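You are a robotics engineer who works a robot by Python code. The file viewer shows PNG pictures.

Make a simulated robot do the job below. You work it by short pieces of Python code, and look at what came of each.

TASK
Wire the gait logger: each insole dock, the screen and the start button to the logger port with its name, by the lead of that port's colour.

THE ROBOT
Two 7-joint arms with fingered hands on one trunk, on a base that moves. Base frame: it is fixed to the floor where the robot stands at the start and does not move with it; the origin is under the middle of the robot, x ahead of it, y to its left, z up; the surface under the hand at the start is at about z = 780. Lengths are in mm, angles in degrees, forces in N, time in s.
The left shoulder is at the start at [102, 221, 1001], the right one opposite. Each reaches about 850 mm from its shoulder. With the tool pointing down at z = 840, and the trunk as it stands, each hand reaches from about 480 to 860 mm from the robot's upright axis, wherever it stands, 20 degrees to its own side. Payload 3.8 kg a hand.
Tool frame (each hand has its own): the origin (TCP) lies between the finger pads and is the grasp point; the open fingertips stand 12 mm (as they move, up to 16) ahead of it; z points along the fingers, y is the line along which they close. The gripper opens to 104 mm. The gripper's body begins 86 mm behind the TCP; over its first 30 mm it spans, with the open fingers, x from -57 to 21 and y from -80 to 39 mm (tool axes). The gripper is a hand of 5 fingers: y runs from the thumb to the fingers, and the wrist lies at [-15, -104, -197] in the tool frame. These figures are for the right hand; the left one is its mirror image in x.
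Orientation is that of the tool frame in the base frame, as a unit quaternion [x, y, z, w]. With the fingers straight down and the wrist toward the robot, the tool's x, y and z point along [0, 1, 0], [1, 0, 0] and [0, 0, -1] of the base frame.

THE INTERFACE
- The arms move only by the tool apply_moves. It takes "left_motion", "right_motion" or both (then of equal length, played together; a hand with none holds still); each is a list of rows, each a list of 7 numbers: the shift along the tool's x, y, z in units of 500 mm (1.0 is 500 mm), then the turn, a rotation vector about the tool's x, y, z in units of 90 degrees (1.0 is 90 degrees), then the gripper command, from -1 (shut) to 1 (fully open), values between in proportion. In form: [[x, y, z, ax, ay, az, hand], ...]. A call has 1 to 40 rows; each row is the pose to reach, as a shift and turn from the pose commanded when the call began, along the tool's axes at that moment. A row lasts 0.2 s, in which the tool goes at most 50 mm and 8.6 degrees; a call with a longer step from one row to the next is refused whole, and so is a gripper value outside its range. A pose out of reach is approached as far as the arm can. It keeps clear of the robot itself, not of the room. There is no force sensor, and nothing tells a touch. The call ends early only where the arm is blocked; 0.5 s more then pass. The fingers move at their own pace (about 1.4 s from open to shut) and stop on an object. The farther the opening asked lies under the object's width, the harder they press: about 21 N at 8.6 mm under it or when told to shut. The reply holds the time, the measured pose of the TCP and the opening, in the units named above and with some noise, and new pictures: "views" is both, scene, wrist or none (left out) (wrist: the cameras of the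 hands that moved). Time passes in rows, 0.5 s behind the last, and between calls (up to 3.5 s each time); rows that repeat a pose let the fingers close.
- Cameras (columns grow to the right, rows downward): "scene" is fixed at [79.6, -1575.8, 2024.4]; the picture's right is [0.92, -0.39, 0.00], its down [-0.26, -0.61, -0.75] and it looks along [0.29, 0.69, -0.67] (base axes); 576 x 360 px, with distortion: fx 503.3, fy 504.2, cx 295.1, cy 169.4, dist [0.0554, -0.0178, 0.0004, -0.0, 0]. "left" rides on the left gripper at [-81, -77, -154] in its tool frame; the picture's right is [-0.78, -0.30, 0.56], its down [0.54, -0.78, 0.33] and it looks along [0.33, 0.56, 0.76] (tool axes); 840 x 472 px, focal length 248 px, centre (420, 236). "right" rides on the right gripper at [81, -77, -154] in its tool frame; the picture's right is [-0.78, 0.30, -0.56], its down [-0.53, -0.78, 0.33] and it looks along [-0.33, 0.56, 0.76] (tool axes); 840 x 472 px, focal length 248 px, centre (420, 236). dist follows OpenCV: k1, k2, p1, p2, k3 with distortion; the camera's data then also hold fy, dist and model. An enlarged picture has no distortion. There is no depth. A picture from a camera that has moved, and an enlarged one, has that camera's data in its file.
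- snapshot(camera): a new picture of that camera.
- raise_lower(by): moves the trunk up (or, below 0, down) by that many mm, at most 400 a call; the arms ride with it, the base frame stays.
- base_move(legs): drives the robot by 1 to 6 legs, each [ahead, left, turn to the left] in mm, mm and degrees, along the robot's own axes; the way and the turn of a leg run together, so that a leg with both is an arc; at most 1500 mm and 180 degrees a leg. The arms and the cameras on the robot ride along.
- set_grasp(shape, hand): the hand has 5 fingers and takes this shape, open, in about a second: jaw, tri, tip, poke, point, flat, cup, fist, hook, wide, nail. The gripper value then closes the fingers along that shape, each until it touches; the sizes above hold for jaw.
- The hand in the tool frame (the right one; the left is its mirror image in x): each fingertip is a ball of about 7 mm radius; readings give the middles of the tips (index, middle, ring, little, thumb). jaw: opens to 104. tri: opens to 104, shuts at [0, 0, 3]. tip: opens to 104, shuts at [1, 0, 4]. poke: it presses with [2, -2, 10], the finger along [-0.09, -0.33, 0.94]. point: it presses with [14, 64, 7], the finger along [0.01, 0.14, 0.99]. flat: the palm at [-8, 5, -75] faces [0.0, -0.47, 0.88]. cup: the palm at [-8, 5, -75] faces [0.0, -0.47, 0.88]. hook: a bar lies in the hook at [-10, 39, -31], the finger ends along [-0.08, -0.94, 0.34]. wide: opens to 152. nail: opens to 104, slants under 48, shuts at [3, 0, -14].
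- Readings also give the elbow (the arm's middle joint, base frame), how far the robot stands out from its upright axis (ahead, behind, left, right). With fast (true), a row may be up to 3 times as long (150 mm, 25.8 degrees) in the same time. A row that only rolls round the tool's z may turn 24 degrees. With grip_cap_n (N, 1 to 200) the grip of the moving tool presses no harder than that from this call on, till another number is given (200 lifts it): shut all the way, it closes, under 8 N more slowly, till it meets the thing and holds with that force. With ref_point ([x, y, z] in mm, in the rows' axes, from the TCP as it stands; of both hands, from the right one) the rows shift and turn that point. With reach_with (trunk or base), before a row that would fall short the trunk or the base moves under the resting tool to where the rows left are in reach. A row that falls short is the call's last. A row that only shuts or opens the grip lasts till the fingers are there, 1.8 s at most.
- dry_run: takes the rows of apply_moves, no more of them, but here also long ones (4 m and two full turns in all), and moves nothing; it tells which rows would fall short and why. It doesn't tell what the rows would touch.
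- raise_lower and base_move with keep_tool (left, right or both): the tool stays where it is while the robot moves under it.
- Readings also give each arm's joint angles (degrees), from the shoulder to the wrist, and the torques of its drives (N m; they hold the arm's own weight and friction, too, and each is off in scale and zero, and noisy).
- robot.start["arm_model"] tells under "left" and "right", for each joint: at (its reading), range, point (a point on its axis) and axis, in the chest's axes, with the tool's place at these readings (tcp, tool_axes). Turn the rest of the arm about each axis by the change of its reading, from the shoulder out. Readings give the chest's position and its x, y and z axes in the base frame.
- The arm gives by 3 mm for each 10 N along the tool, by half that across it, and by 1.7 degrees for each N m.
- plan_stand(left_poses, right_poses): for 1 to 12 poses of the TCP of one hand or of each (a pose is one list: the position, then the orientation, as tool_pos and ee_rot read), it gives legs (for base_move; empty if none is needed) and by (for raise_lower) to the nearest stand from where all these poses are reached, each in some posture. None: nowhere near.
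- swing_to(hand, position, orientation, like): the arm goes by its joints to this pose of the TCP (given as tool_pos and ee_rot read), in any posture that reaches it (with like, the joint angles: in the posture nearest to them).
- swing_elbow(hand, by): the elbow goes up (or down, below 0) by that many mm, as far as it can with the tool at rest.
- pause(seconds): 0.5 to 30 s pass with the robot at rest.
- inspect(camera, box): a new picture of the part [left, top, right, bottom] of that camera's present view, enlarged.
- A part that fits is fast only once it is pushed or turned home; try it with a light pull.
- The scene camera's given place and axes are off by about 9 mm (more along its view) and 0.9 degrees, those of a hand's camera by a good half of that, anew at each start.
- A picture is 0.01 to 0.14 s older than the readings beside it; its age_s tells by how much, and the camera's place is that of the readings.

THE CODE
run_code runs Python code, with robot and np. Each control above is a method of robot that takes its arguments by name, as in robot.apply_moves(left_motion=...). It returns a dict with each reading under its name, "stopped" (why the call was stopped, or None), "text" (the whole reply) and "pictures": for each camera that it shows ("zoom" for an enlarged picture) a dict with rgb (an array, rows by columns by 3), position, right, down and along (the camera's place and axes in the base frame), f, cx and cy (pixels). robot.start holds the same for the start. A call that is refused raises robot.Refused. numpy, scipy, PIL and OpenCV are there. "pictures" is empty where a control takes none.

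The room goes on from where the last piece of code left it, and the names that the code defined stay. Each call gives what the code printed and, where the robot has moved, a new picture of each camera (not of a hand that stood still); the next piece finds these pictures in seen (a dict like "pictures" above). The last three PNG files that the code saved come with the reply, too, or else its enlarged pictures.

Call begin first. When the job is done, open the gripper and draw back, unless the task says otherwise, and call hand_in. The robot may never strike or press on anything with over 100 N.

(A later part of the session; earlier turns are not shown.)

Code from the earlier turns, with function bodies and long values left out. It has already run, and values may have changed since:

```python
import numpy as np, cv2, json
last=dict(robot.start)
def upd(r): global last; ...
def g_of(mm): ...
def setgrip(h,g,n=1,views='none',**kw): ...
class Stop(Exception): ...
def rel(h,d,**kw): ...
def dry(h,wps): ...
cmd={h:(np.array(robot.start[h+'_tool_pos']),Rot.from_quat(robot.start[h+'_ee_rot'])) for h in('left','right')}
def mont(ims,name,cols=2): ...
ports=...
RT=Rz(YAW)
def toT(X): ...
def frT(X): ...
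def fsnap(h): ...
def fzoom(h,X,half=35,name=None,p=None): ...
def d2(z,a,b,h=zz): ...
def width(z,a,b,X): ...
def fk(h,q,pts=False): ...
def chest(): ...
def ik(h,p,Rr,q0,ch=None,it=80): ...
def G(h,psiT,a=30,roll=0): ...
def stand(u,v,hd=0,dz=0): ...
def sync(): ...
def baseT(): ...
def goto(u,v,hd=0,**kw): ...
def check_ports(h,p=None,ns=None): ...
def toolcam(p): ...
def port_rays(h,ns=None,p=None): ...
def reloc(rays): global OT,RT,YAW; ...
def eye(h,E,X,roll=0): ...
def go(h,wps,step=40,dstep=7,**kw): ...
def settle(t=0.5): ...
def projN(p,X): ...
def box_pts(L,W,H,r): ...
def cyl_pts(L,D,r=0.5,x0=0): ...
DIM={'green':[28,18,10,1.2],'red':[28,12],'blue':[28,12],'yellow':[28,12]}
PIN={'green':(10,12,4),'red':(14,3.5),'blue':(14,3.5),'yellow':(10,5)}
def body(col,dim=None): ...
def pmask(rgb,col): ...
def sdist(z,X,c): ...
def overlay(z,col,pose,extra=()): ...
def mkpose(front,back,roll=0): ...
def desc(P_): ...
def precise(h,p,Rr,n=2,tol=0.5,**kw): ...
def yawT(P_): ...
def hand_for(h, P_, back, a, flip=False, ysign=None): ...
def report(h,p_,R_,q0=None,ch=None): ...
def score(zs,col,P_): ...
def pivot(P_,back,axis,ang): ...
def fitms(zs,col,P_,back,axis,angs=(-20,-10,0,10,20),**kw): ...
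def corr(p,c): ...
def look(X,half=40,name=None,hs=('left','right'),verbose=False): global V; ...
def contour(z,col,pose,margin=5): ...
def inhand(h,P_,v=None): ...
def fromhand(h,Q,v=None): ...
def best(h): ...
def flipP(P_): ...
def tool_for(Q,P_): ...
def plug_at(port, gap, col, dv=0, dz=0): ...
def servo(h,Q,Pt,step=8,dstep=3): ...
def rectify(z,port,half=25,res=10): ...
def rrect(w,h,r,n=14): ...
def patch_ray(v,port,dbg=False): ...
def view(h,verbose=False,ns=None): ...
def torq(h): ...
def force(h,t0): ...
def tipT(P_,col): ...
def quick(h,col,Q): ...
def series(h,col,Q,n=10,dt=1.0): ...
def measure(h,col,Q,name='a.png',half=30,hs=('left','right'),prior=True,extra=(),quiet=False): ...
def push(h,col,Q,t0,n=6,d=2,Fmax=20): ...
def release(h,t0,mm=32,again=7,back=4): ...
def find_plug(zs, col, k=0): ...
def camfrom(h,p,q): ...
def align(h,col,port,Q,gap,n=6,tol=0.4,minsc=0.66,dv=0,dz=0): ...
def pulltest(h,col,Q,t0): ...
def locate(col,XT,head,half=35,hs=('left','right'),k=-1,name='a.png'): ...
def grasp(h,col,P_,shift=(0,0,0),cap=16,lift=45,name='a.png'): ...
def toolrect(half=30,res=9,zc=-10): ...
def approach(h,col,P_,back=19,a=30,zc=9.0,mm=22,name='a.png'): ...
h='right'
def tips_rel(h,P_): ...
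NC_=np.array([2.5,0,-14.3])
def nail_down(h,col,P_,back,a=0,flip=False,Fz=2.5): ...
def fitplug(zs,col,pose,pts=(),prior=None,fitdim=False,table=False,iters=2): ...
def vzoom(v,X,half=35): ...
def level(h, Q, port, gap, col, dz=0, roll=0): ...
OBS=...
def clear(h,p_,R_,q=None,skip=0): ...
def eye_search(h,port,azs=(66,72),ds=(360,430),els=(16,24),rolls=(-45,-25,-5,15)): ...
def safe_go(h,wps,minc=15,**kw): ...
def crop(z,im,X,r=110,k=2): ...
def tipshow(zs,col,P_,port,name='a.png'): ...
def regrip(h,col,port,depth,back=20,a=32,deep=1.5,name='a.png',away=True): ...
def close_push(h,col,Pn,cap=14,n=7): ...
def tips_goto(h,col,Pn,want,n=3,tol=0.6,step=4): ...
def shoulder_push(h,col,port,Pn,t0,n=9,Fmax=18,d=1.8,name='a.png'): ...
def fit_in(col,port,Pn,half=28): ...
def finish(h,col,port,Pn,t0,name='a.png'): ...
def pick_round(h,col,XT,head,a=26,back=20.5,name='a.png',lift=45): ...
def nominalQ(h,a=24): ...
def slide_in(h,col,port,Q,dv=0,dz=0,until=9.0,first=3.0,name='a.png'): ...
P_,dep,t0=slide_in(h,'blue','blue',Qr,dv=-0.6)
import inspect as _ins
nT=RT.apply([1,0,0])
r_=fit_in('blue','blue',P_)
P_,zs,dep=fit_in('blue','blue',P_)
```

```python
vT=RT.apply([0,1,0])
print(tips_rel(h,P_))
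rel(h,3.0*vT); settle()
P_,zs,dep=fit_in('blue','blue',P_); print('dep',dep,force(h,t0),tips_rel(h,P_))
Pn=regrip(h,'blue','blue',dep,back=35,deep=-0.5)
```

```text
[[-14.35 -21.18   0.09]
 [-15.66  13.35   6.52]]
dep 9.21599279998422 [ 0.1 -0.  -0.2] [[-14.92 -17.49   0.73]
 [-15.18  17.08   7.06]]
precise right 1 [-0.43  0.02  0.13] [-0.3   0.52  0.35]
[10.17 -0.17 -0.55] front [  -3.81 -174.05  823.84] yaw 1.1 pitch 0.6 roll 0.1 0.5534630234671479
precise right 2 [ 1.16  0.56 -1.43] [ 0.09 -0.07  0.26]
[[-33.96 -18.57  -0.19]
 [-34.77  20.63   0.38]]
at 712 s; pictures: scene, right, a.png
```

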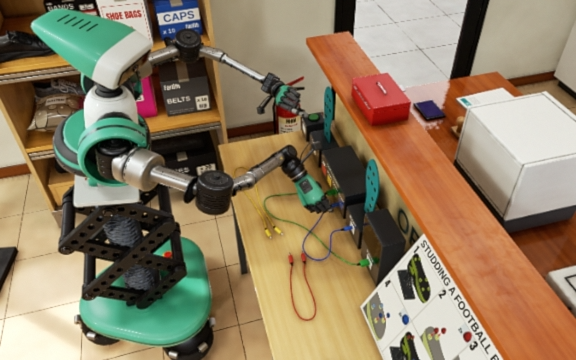

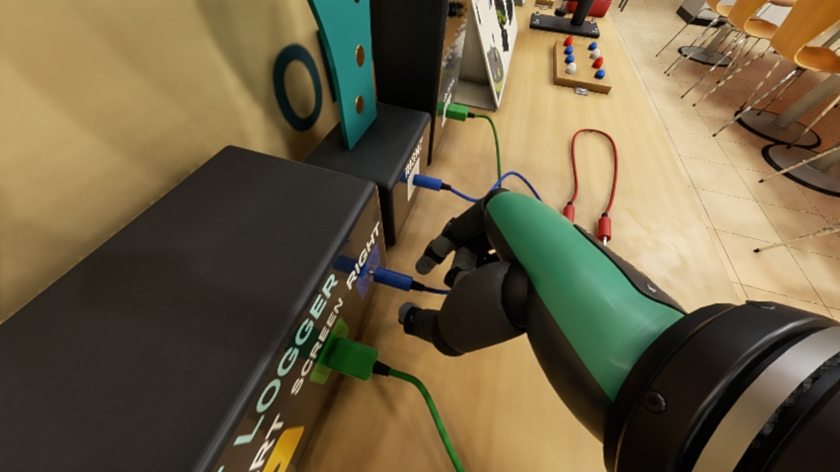

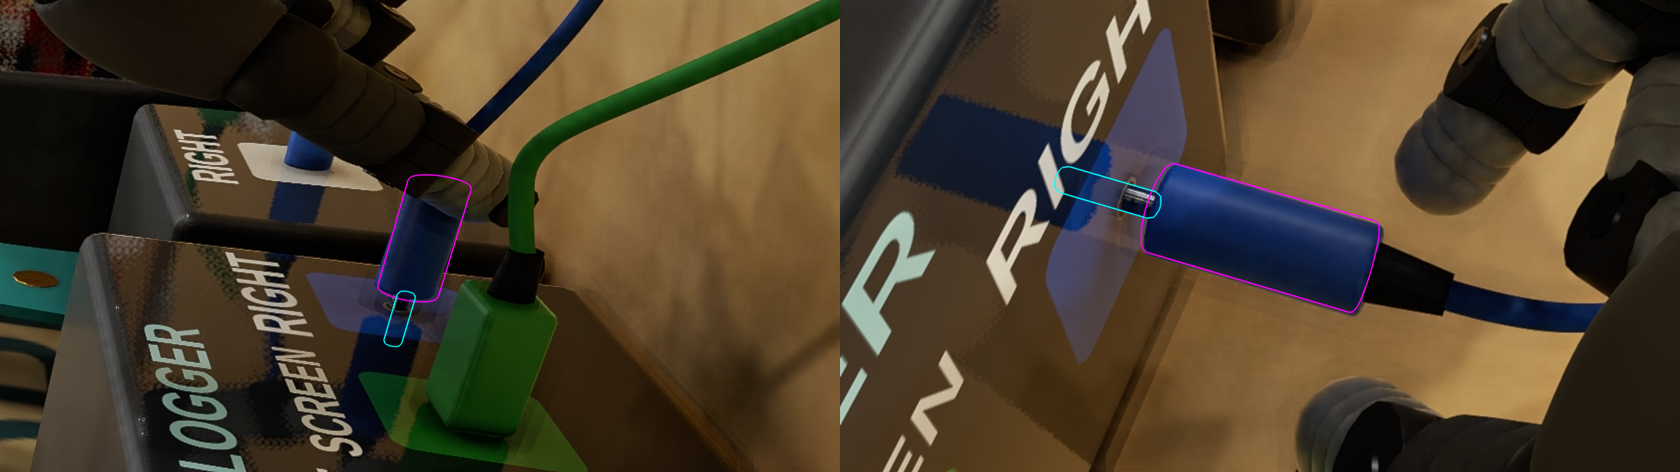

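```python
tips_goto(h,'blue',Pn,[-35,0.3,1.0],tol=0.5)
t0=torq(h); setgrip(h,g_of(6),n=2); setgrip(h,-1,n=3,grip_cap_n=200)
print(force(h,t0))
Pn=shoulder_push(h,'blue','blue',Pn,t0,n=10)
```

```text
tips [-33.7  -19.31   0.42 -34.49  19.89   0.99]
[0.8 0.4 0.2]
depth 10.3 tips [-34.18   0.14   1.46] F [2.3 1.2 0.3] 3.2 0.64
depth 10.6 tips [-34.66  -0.05   0.88] F [5.6 1.1 0.4] 3.2 0.63
depth 10.2 tips [-34.     0.63   3.27] F [7.6 1.7 0.7] 3.2 0.7
depth 10.4 tips [-34.04   0.52   3.25] F [8.2 2.3 0.9] 3.2 0.66
depth 10.5 tips [-33.81   0.92   4.06] F [9.5 2.4 0.9] 3.2 0.71
depth 10.7 tips [-32.94   0.42   2.78] F [12.8  1.9  0.4] 3.6 0.68
depth 13.4 tips [-33.81  -0.15   2.31] F [11.6  1.8 -0.3] 3.6 0.41
!! right None [-8.4   0.51 -0.9 ] [-0.2   0.26 -0.18]
clock: 727.9
left_tool_pos: [655.6, -278.5, 1016.7]
left_ee_rot: [0.785, -0.135, 0.409, 0.445]
left_opening: 33.5
left_shape: tip
left_fingertips: [[-0.5, 24.2, 4.1], [8.3, -4.2, -46.7], [25.3, -6.4, -55.7], [36.0, -8.2, -62.4], [-0.4, -24.7, 3.0]]
left_joint angles: [104.2, 30.7, -115.2, 70.8, 42.3, 49.7, 4.3]
left_joint torques: [17.35, -0.69, 10.0, -1.03, 0.91, 0.72, -0.19]
left_elbow: [379.9, 138.2, 1127.5]
right_tool_pos: [637.9, -542.8, 826.2]
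right_ee_rot: [0.96, -0.063, 0.273, 0.02]
right_opening: 3.6
right_shape: tip
right_fingertips: [[2.1, 7.0, 4.4], [-9.3, -2.3, -59.2], [-25.2, -3.7, -64.9], [-36.4, -5.2, -69.6], [-2.3, -8.8, 2.8]]
right_joint angles: [91.8, 39.1, -100.5, 80.7, 39.4, -84.9, 153.2]
right_joint torques: [17.9, -0.64, 12.34, -0.39, -2.14, 1.86, 0.36]
right_elbow: [267.8, -582.7, 1078.6]
right joints allow a turn about the tool's z of: [90.0, -360.0]
trunk travel left (down, up): [-201.0, 255.0]
robot x, y, heading: [14.0, -167.0, -7.4]
stands out: [679.0, 342.0, 425.0, 455.0]
chest position: [33.5, -166.6, 1126.9]
chest axes: [[0.9778, -0.1235, -0.1695], [0.1253, 0.9921, 0.0001], [0.1681, -0.0213, 0.9855]]
Traceback (most recent call last):
  File "code89", line 5, in shoulder_push
    rel(h,nT*d+corr_,step=1.2); settle()
    ~~~^^^^^^^^^^^^^^^^^^^^^^^
  File "code4", line 38, in rel
    def rel(h,d,**kw): return move(h,cmd[h][0]+np.array(d,float),None,**kw)
                              ~~~~^^^^^^^^^^^^^^^^^^^^^^^^^^^^^^^^^^^^^^^^^
  File "code4", line 37, in move
    return run(h,path(h,[(p,R)],step,dstep),**kw)
  File "code4", line 32, in run
    if strict: raise Stop()
               ^^^^^^^^^^^^
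Stop
at 728 s; pictures: scene, right, 4969_zoom.png, 4970_zoom.png, 4971_zoom.png
```

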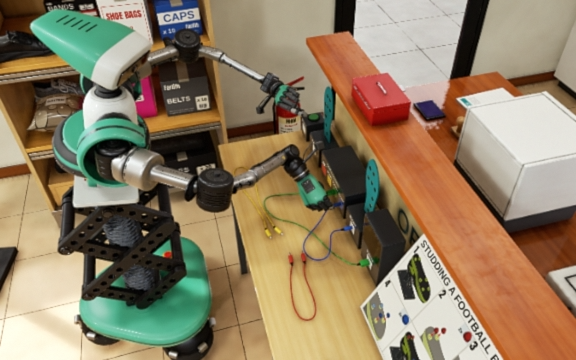

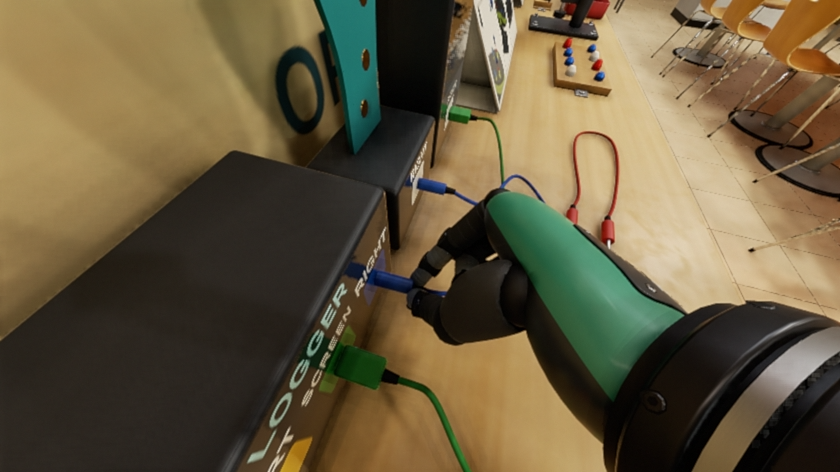

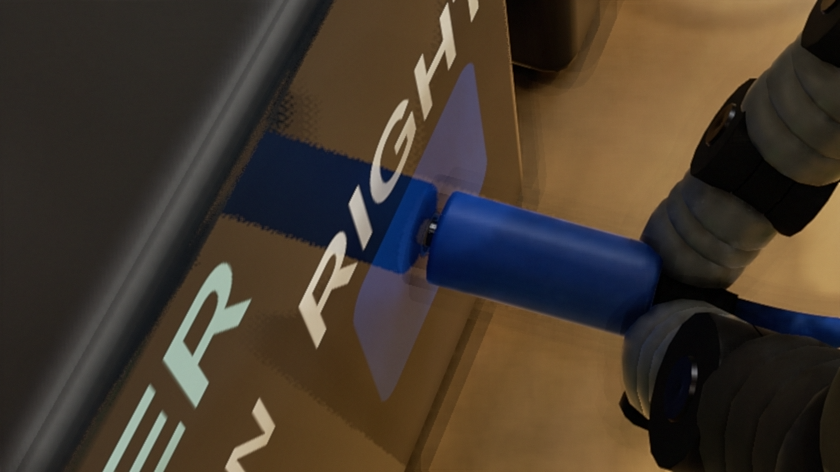

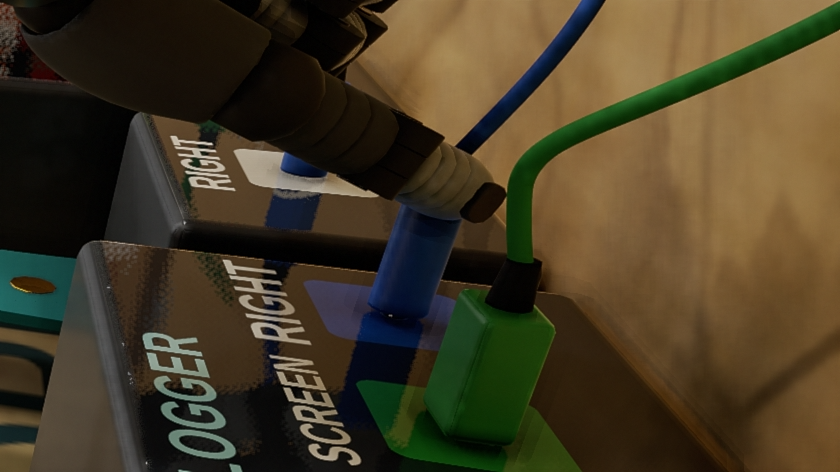

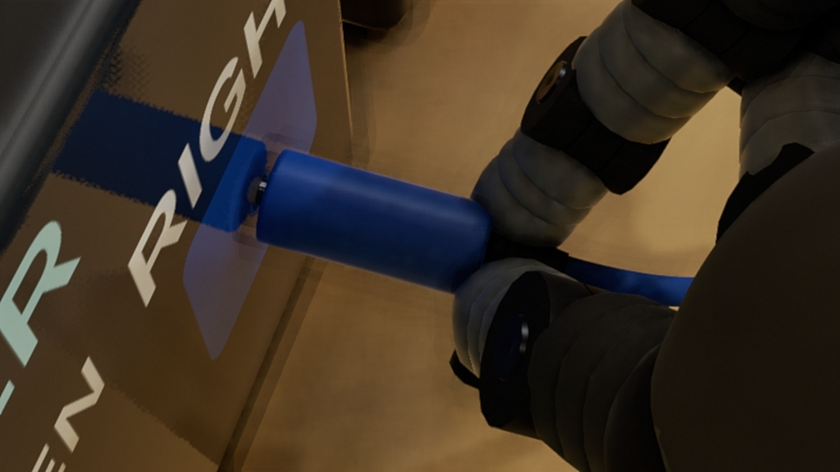

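```python
settle()
print(force(h,t0), cmd[h][0], last[h] if h in last else list(last.keys())[:5])
Pn,zs,dep=fit_in('blue','blue',Pn); print('dep',dep,tips_rel(h,Pn))
look(ports['blue']-8*nT,22,'a.png')
```

```text
[12.9  2.1  0.2] [ 637.9 -542.8  826.2] ['stopped', 'text', 'clock', 'left_tool_pos', 'left_ee_rot']
dep 15.160694105759829 [[-31.78  -8.37   1.74]
 [-35.83   7.58   0.78]]
at 728 s; pictures: scene, a.png
```

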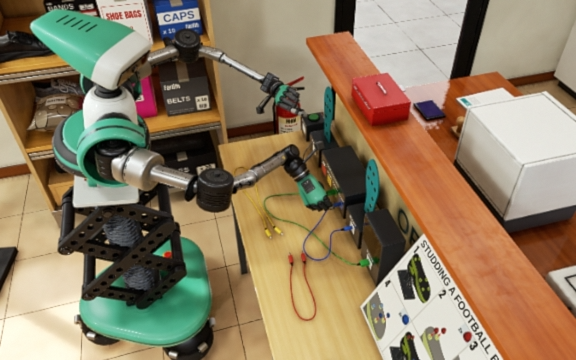

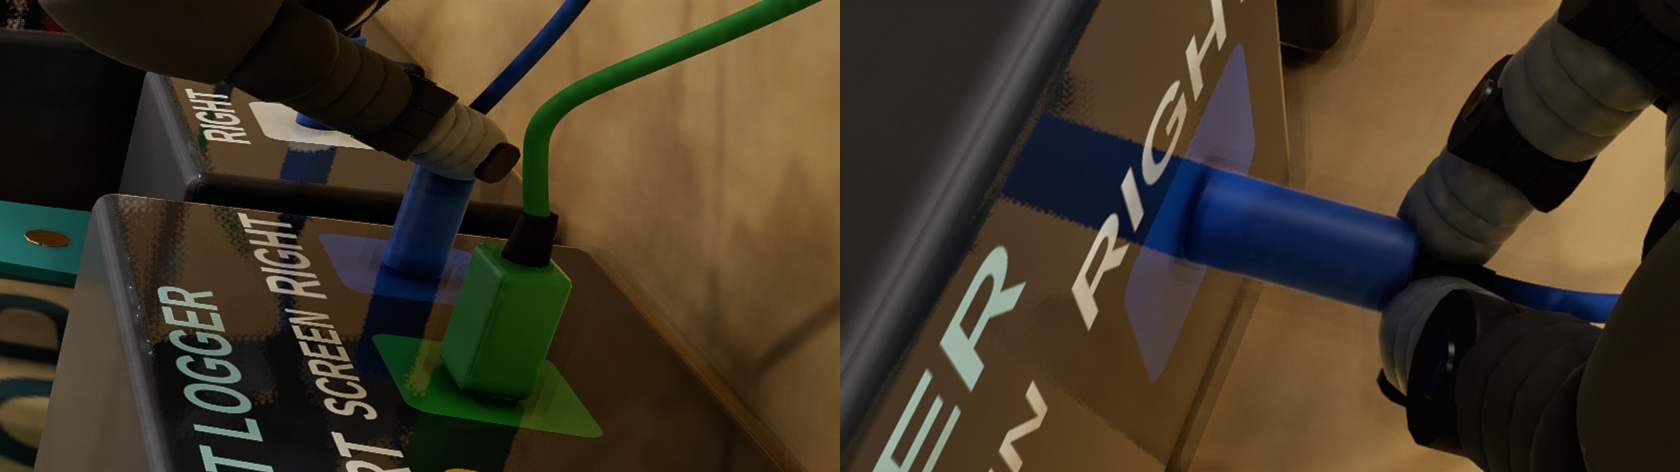

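```python
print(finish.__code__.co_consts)
cmd[h]=(cmd[h][0]+np.array([8.4,-0.5,0.9]),cmd[h][1])
try:
    rel(h,-3.0*nT); settle(); print(force(h,t0))
    finish(h,'blue','blue',Pn,t0)
except Stop: print('stop')
```

```text
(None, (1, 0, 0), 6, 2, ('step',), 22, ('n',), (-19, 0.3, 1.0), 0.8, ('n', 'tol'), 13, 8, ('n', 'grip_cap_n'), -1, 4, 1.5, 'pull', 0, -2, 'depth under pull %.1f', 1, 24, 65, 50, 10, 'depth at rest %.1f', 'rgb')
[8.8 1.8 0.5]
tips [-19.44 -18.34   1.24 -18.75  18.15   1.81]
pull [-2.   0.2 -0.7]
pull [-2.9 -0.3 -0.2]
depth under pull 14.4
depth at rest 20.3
at 746 s; pictures: scene, right, a.png
```

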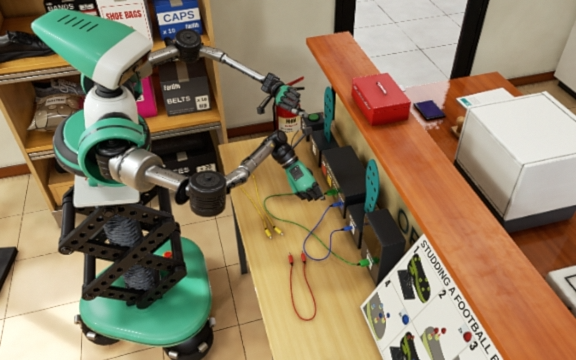

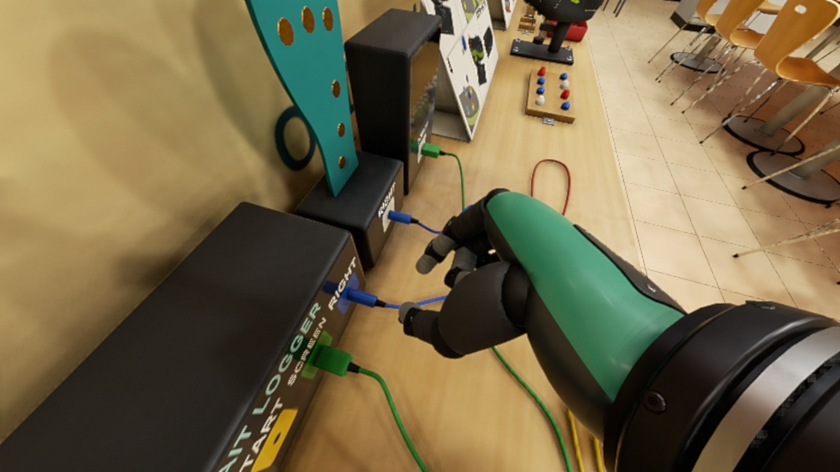

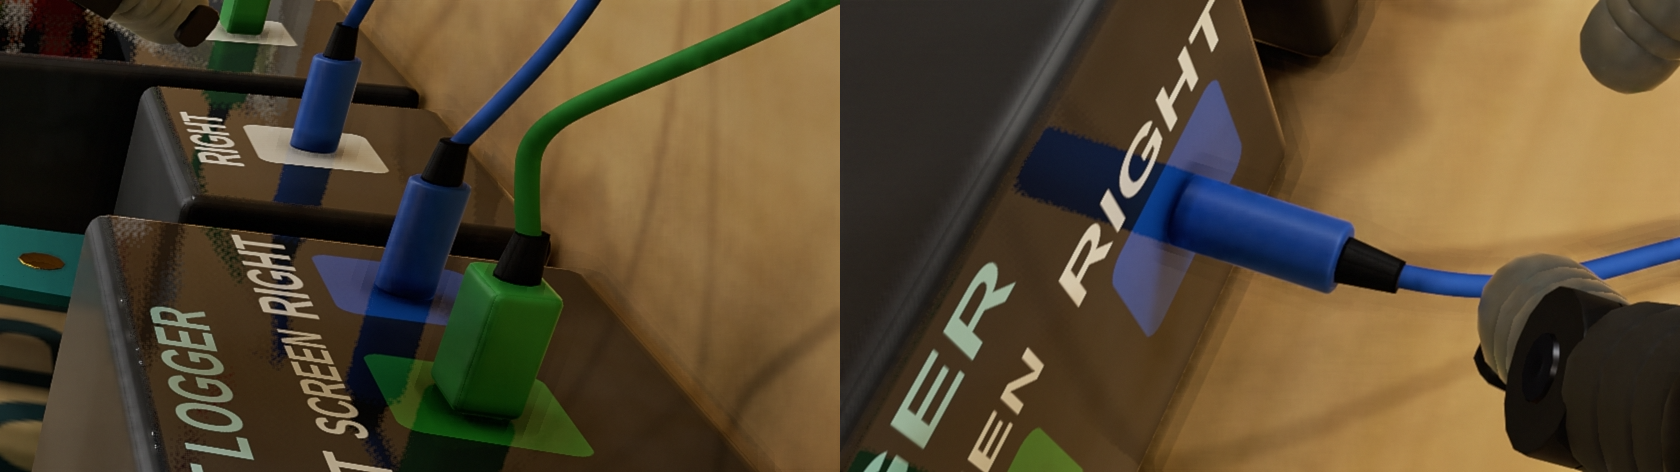

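```python
FOCUS=[]
print(NC_)
for k in ['left','right']: print(k,toT(cmd[k][0]), RT.inv().apply(cmd[k][1].apply([0,0,1])))
```

```text
[  2.5   0.  -14.3]
left [ -50.17   89.37 1015.77] [ 0.62 -0.73 -0.27]
right [ -69.85 -175.8   894.74] [ 0.53 -0.01 -0.85]
at 746 s; pictures: none, as the robot has not moved
```

```python
print(OBS)
safe_go('left',[(cmd['left'][0]-nT*90,None)],step=25)
go('right',[(frT([-130,-220,950]),None)],step=25)
XY=np.array([-230,-190,786.])
for E in [(-200,-420,1010),(-150,-400,1020),(-260,-420,1000)]:
  for roll in (-45,-25,0,25):
    p_,R_=eye('right',np.array(E),XY,roll)
    q,e_,mg,elb=ik('right',p_,R_,last['right_joint angles'],it=50)
    print(E,roll,toT(p_).round(),round(clear('right',p_,R_,q)),round(e_,1),round(mg))
```

```text
[([0, -207, 0], [200, 33, 887]), ([0, 63, 0], [200, 173, 862]), ([0, -337, 0], [200, -226, 862]), ([0, 215, 0], [200, 290, 875]), ([28, 66, 0], [200, 170, 1090]), ([28, -333, 0], [200, -229, 1090]), ([0, -487, 0], [200, -356, 972]), ([105, -2000, 0], [300, 312, 1200]), ([25, -2000, 1148], [400, 315, 1200]), ([-335, -2000, 0], [200, 302, 800]), ([-70, -950, 0], [200, -515, 880]), ([-25, -950, 0], [200, -515, 1050]), ([-292, -1105, 0], [0, -985, 980])]
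path clearance 73
(-200, -420, 1010) -45 [-172. -238.  988.] 83 147.2 0
(-200, -420, 1010) -25 [-136. -251.  970.] 73 271.1 0
(-200, -420, 1010) 0 [-106. -277.  939.] 52 26.7 2
(-200, -420, 1010) 25 [ -95. -311.  902.] 45 37.0 0
(-150, -400, 1020) -45 [-164. -218.  991.] 58 197.3 0
(-150, -400, 1020) -25 [-127. -222.  974.] 43 266.5 0
(-150, -400, 1020) 0 [ -91. -242.  944.] 37 385.4 0
(-150, -400, 1020) 25 [ -72. -274.  909.] 18 62.6 5
(-260, -420, 1000) -45 [-186. -251.  982.] 124 192.2 0
(-260, -420, 1000) -25 [-155. -272.  964.] 101 276.5 0
(-260, -420, 1000) 0 [-132. -304.  932.] 99 0.0 24
(-260, -420, 1000) 25 [-131. -339.  895.] 61 0.0 29
at 748 s; pictures: scene, right, left
```

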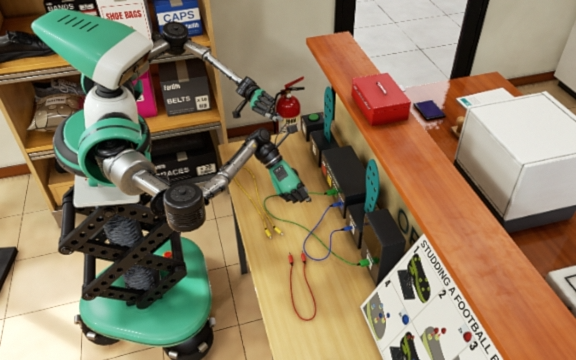

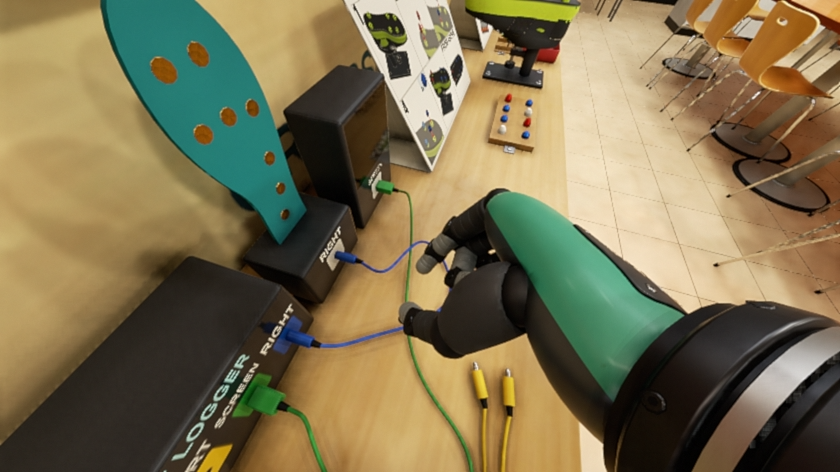

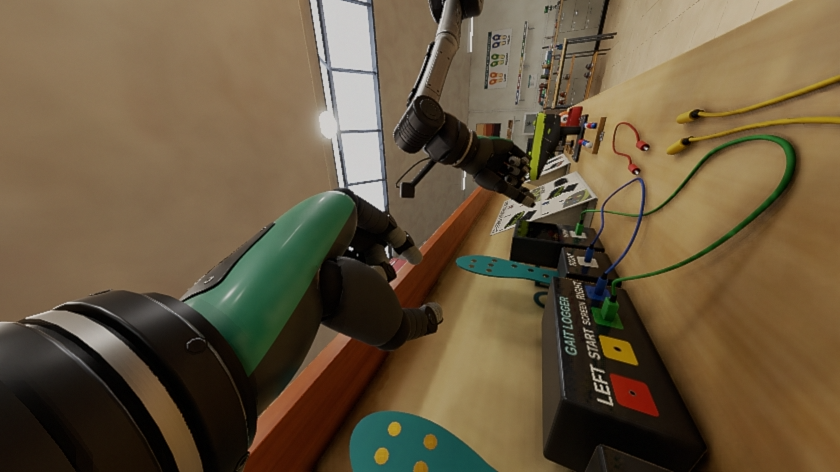

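```python
zs=look(frT([-230,-190,786]),60,'b.png')
PY1=locate('yellow',[-210,-185],-80,half=28,name='a.png',k=-1)
PY2=locate('yellow',[-250,-190],-80,half=28,name='c.png',k=-1)
```

```text
front [-212.8  -208.91  785.89] yaw -65.2 pitch -0.4 roll 0.0 0.8304573783454594 [2, 0]
front [-250.16 -213.2   785.82] yaw -81.6 pitch -0.1 roll -0.0 0.8819766025765671 [2, 0]
at 748 s; pictures: b.png, a.png, c.png
```

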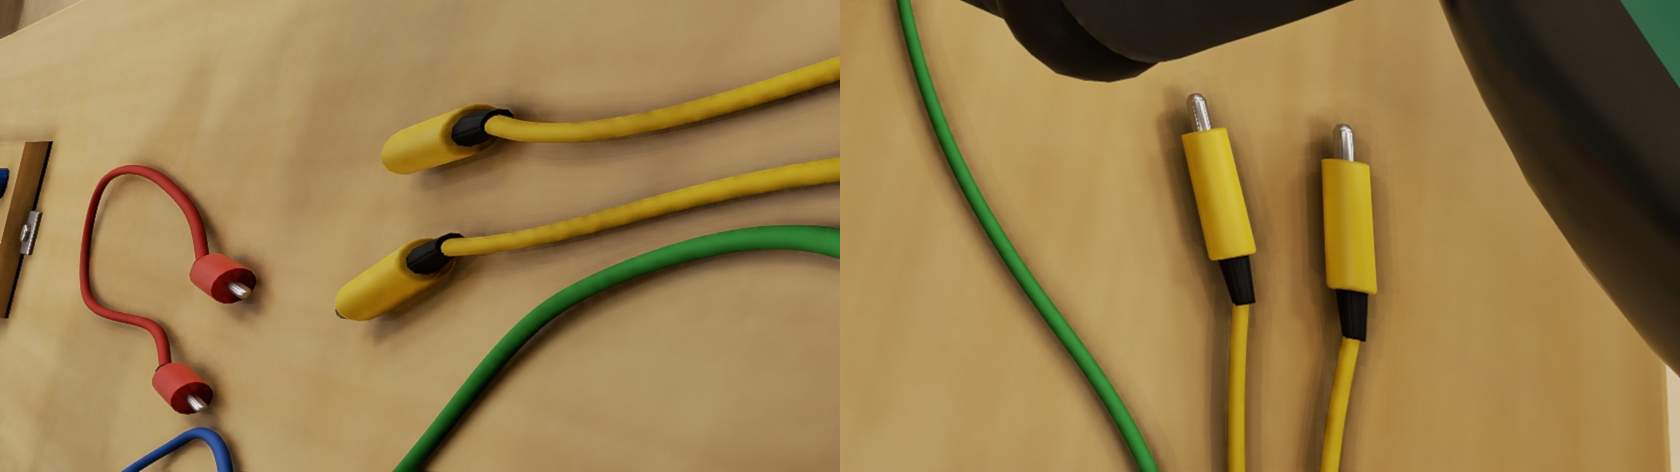

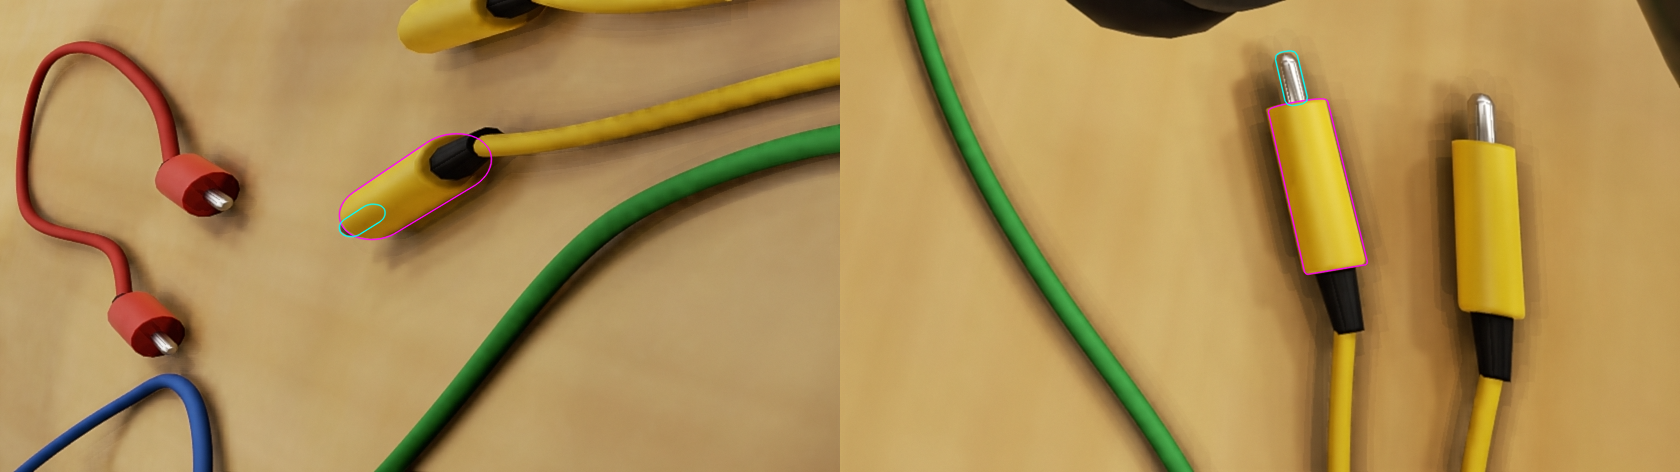

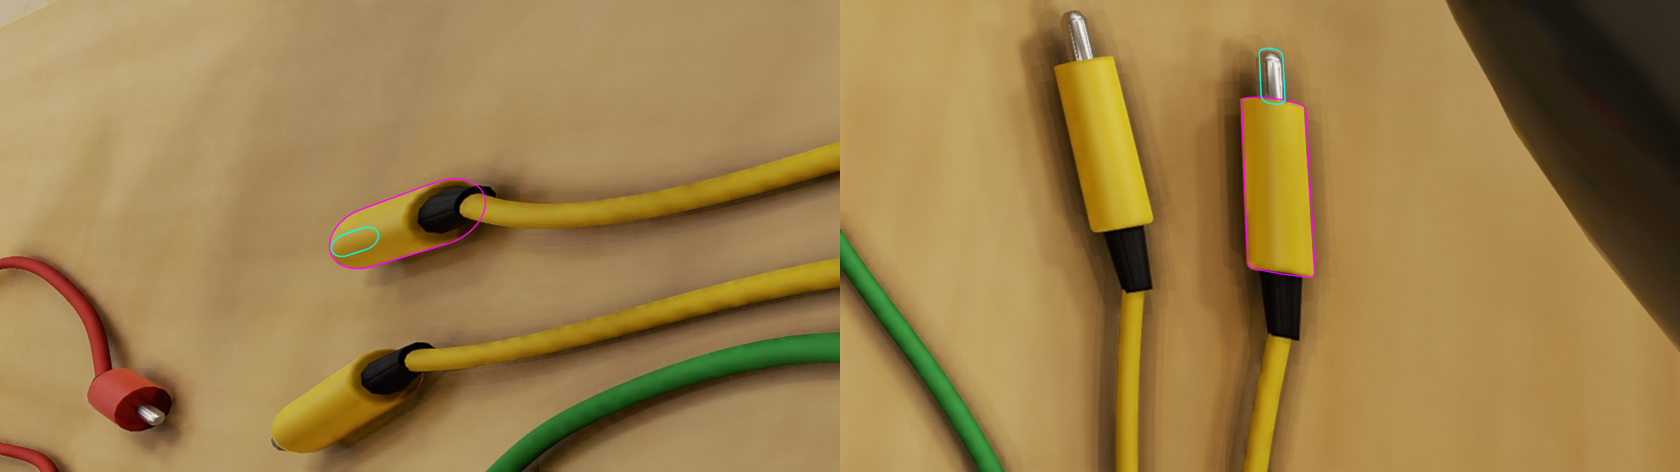

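```python
zs=look(PY2[0],28)
Pd,dim=fitplug(zs[1:],'yellow',PY2,fitdim=True,table=True); print(desc(Pd),dim)
goto(-700,-120)
for k in ['left','right']: print(k,toT(cmd[k][0]), last[k+'_joint angles'])
def eye_table(h,X,azs=(40,60,80),ds=(300,380),els=(25,35),rolls=(-45,-20,0,25)):
    sg=1 if h=='left' else -1; X=np.array(X,float); out=[]
    for az in azs:
      for D in ds:
        for el in els:
          for roll in rolls:
            E=X+D*np.array([-np.cos(np.radians(az))*np.cos(np.radians(el)),sg*np.sin(np.radians(az))*np.cos(np.radians(el)),np.sin(np.radians(el))])
            p_,R_=eye(h,E,X,roll); c=clear(h,p_,R_)
            if c<20: continue
            q,e_,mg,elb=ik(h,p_,R_,last[h+'_joint angles'],it=50)
            if e_<1: out.append((az,D,el,roll,round(min(c,clear(h,p_,R_,q))),round(mg),p_,R_))
    for i,o in enumerate(out): print(i,o[:6],toT(o[6]).round())
    return out
EO=eye_table('right',[-250,-195,790],azs=(70,90,110),ds=(380,),els=(25,35))
Rg=G('left',-82,26)
for z in (800,850,950):
    q,e_,mg,elb=ik('left',frT([-253,-190,z]),Rg,last['left_joint angles'],it=80); print(z,np.round(q),e_,mg,toT(elb))
```

```text
front [-250.32 -213.28  785.77] yaw -81.5 pitch 0.0 roll -0.0 [28.3  11.94]
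base None (array([-698.41, -120.34]), np.float64(0.2960722393273878))
left [-137.88 -148.12 1017.68] [106.1, 44.8, -114.4, 98.1, 46.5, 38.6, -8.0]
right [-126.51 -457.83  946.18] [102.7, 63.3, -95.6, 113.2, 43.9, -98.4, 148.7]
0 (70, 380, 25, -45, 127, 8) [-260. -373.  987.]
1 (70, 380, 25, 25, 52, 46) [-215. -442.  880.]
2 (70, 380, 35, -20, 162, 35) [-216. -369.  988.]
3 (70, 380, 35, 0, 131, 37) [-204. -395.  958.]
4 (70, 380, 35, 25, 91, 37) [-208. -425.  916.]
5 (90, 380, 25, 25, 35, 44) [-132. -415.  880.]
6 (90, 380, 35, 0, 86, 46) [-138. -367.  958.]
7 (90, 380, 35, 25, 62, 53) [-132. -396.  916.]
800 [   6.   -9.  -34.  118.  164.   75. -136.] 6.789628340374219 0.0 [-632.02   41.86  835.51]
850 [  10.  -12.  -35.  122.  164.   84. -137.] 2.682542448873383 0.0 [-612.18   26.6   840.34]
950 [  23.  -18.  -34.  125.  164.  102. -138.] 0.0615528533369512 0.0 [-550.74   -5.03  864.13]
at 750 s; pictures: scene, right, left, 5139_zoom.png, 5140_zoom.png, 5141_zoom.png
```

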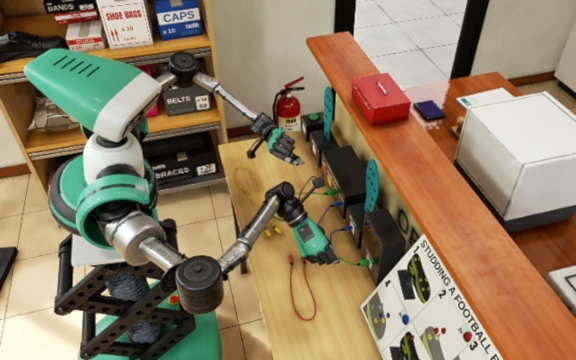

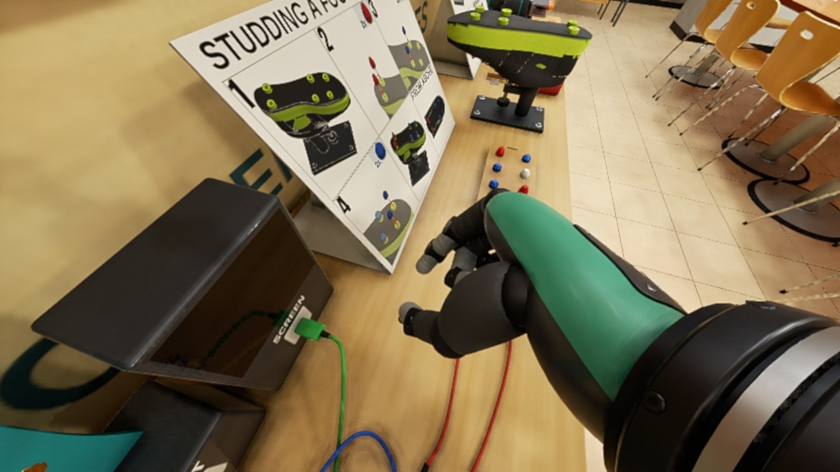

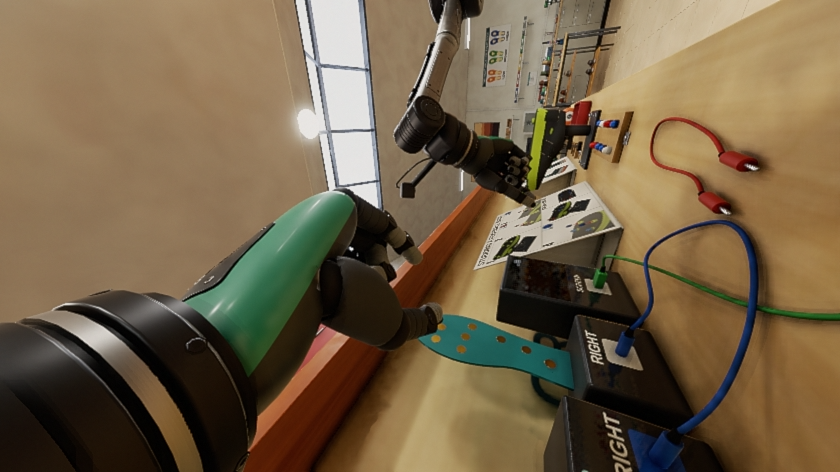

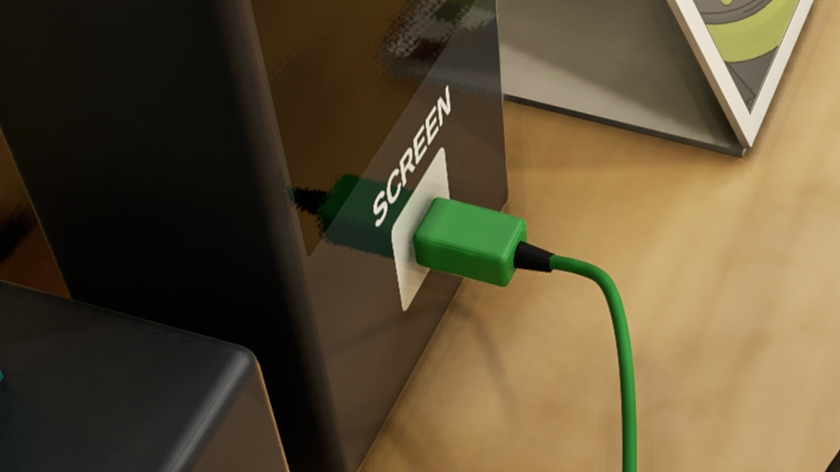

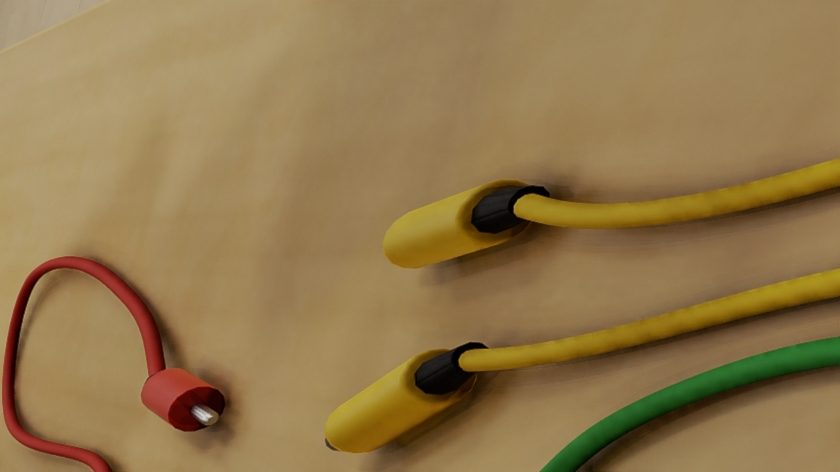

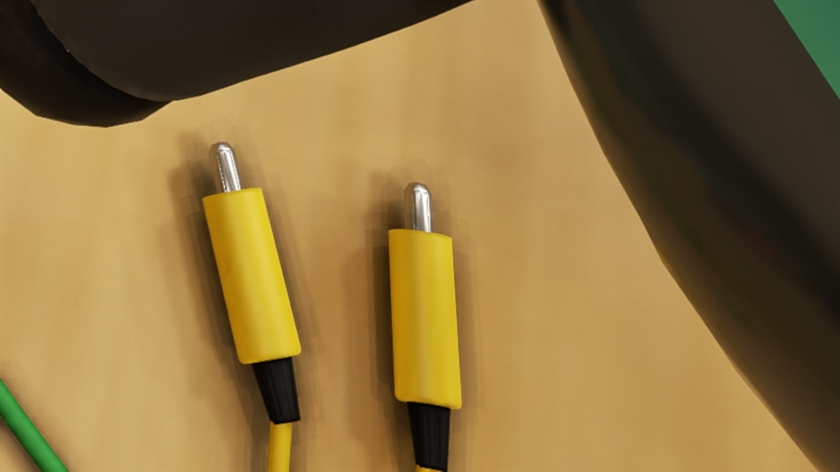

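```python
Rg=G('left',-82,26)
print(dry('left',[(frT([-230,-130,980]),G('left',-50,30)),(frT([-255,-160,900]),Rg),(frT([-253,-190,800]),Rg)]))
print(dry('right',[(EO[4][6],EO[4][7])]))
print(dry('right',[(EO[3][6],EO[3][7])]))
```

```text
every row is in reach
left fingertips at the last pose, as now bent (base frame): [[445.0, -530.0, 795.0], [417.0, -500.0, 837.0], [414.0, -480.0, 838.0], [413.0, -468.0, 838.0], [396.0, -529.0, 796.0]]
every row is in reach
right fingertips at the last pose, as now bent (base frame): [[449.0, -755.0, 924.0], [421.0, -797.0, 950.0], [426.0, -814.0, 952.0], [430.0, -826.0, 956.0], [422.0, -773.0, 903.0]]
every row is in reach
right fingertips at the last pose, as now bent (base frame): [[452.0, -723.0, 968.0], [426.0, -767.0, 992.0], [433.0, -782.0, 999.0], [438.0, -792.0, 1005.0], [438.0, -749.0, 943.0]]
at 750 s; pictures: scene
```

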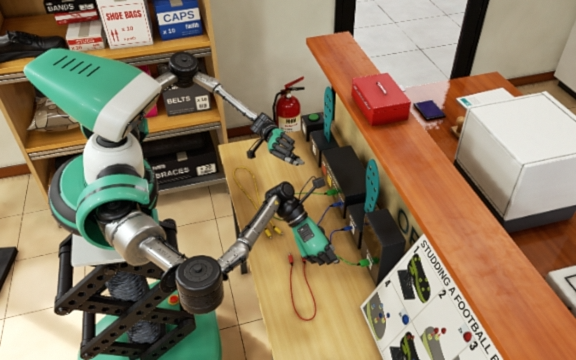

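```python
safe_go('right',[(EO[4][6],EO[4][7])],step=30)
safe_go('left',[(frT([-230,-130,980]),G('left',-50,30)),(frT([-255,-160,900]),Rg)],step=30)
upd(robot.set_grasp(shape='nail',hand='left')); setgrip('left',g_of(21),n=2)
for k in ['left','right']: print(k,toT(cmd[k][0]), last[k+'_joint angles'])
print(last['left_fingertips'],last['left_opening'])
DIM['yellow']=[28.1,11.8]
P0=locate('yellow',[-252,-199],-80,half=30,k=0)
```

```text
path clearance 83
path clearance 89
left [-255. -160.  900.] [67.7, 33.3, -71.1, 128.4, 29.4, -85.3, 100.2]
right [-208.23 -424.61  916.41] [100.8, 95.2, -108.9, 106.9, -10.8, 35.5, 94.4]
[[-2.4, 16.8, -12.7], [9.2, -3.8, -47.0], [25.3, -6.4, -55.7], [36.4, -7.5, -61.1], [-2.6, -19.2, -14.5]] 20.6
front [-250.14 -213.46  785.97] yaw -81.0 pitch 0.3 roll -0.0 0.7534363455916815 [4, 4]
at 766 s; pictures: scene, right, left, a.png
```

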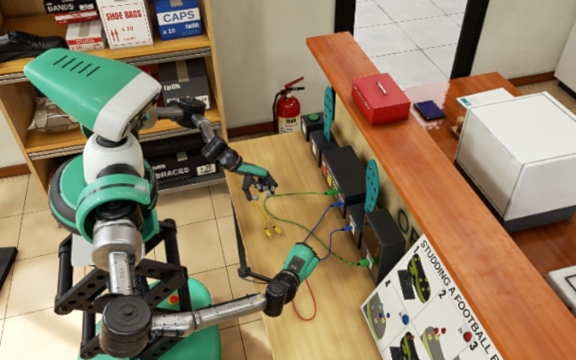

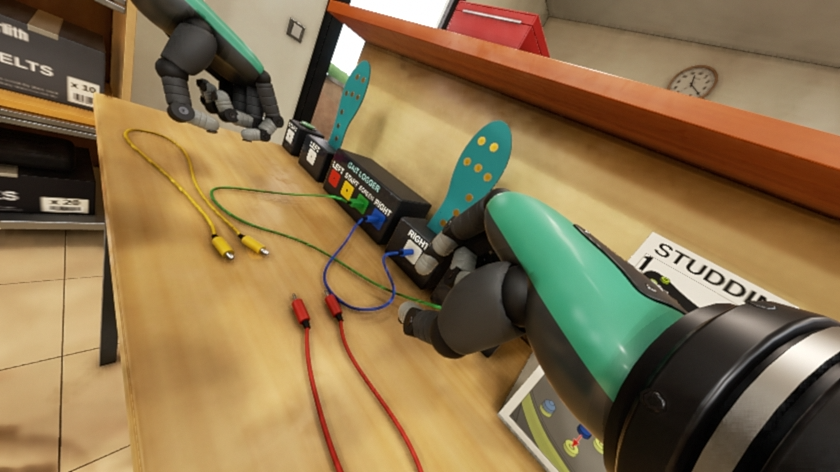

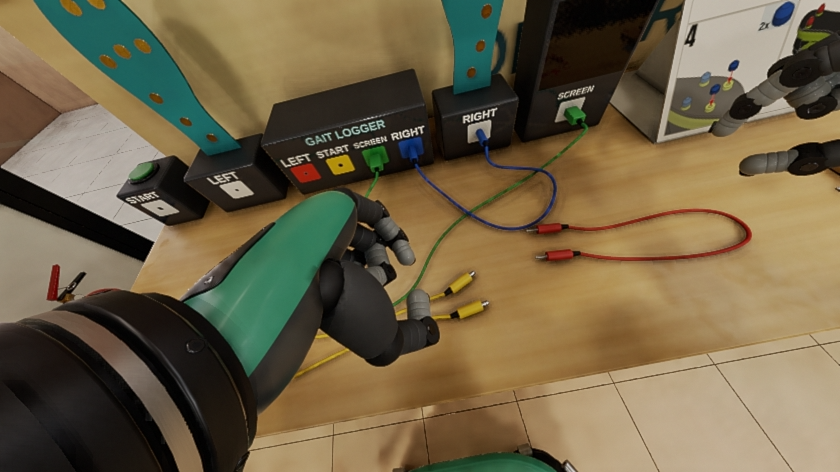

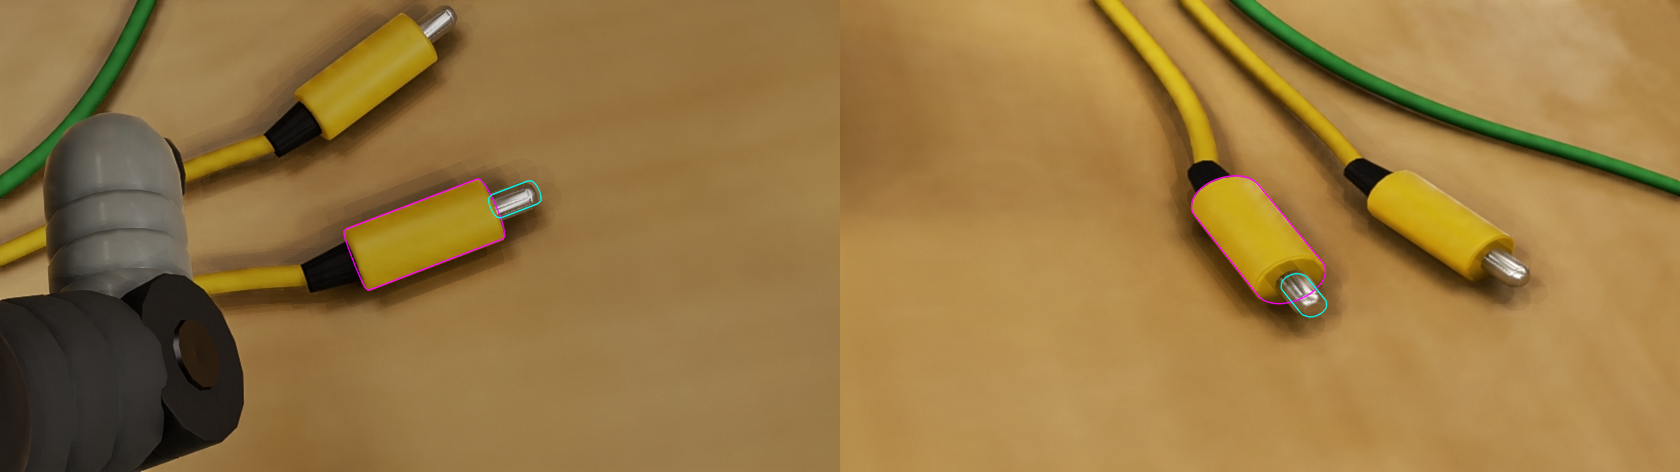

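```python
h='left'; col='yellow'; PIN['yellow']=(9.0,4.2)
t0=nail_down(h,col,P0,20.5,a=26)
zs=look(P0[0]+P0[1].apply([-14,0,0]),36); Pn=fitplug(zs,col,P0); tr=tips_rel(h,Pn); print('before closing',tr.ravel(),desc(Pn))
mont([overlay(z,col,Pn) for z in zs],'a.png')
```

```text
precise left 1 [ 1.4   1.17 -0.36] [-0.21 -0.23  0.3 ]
precise left 2 [ 1.15 -0.71  4.35] [-0.26 -0.31  0.08]
F [  0.1   1.  -10.8]
before closing [-18.79  16.41  11.18 -18.84 -20.18  10.1 ] front [-250.51 -213.33  786.83] yaw -82.6 pitch 2.3 roll 0.0
at 775 s; pictures: scene, left, a.png
```

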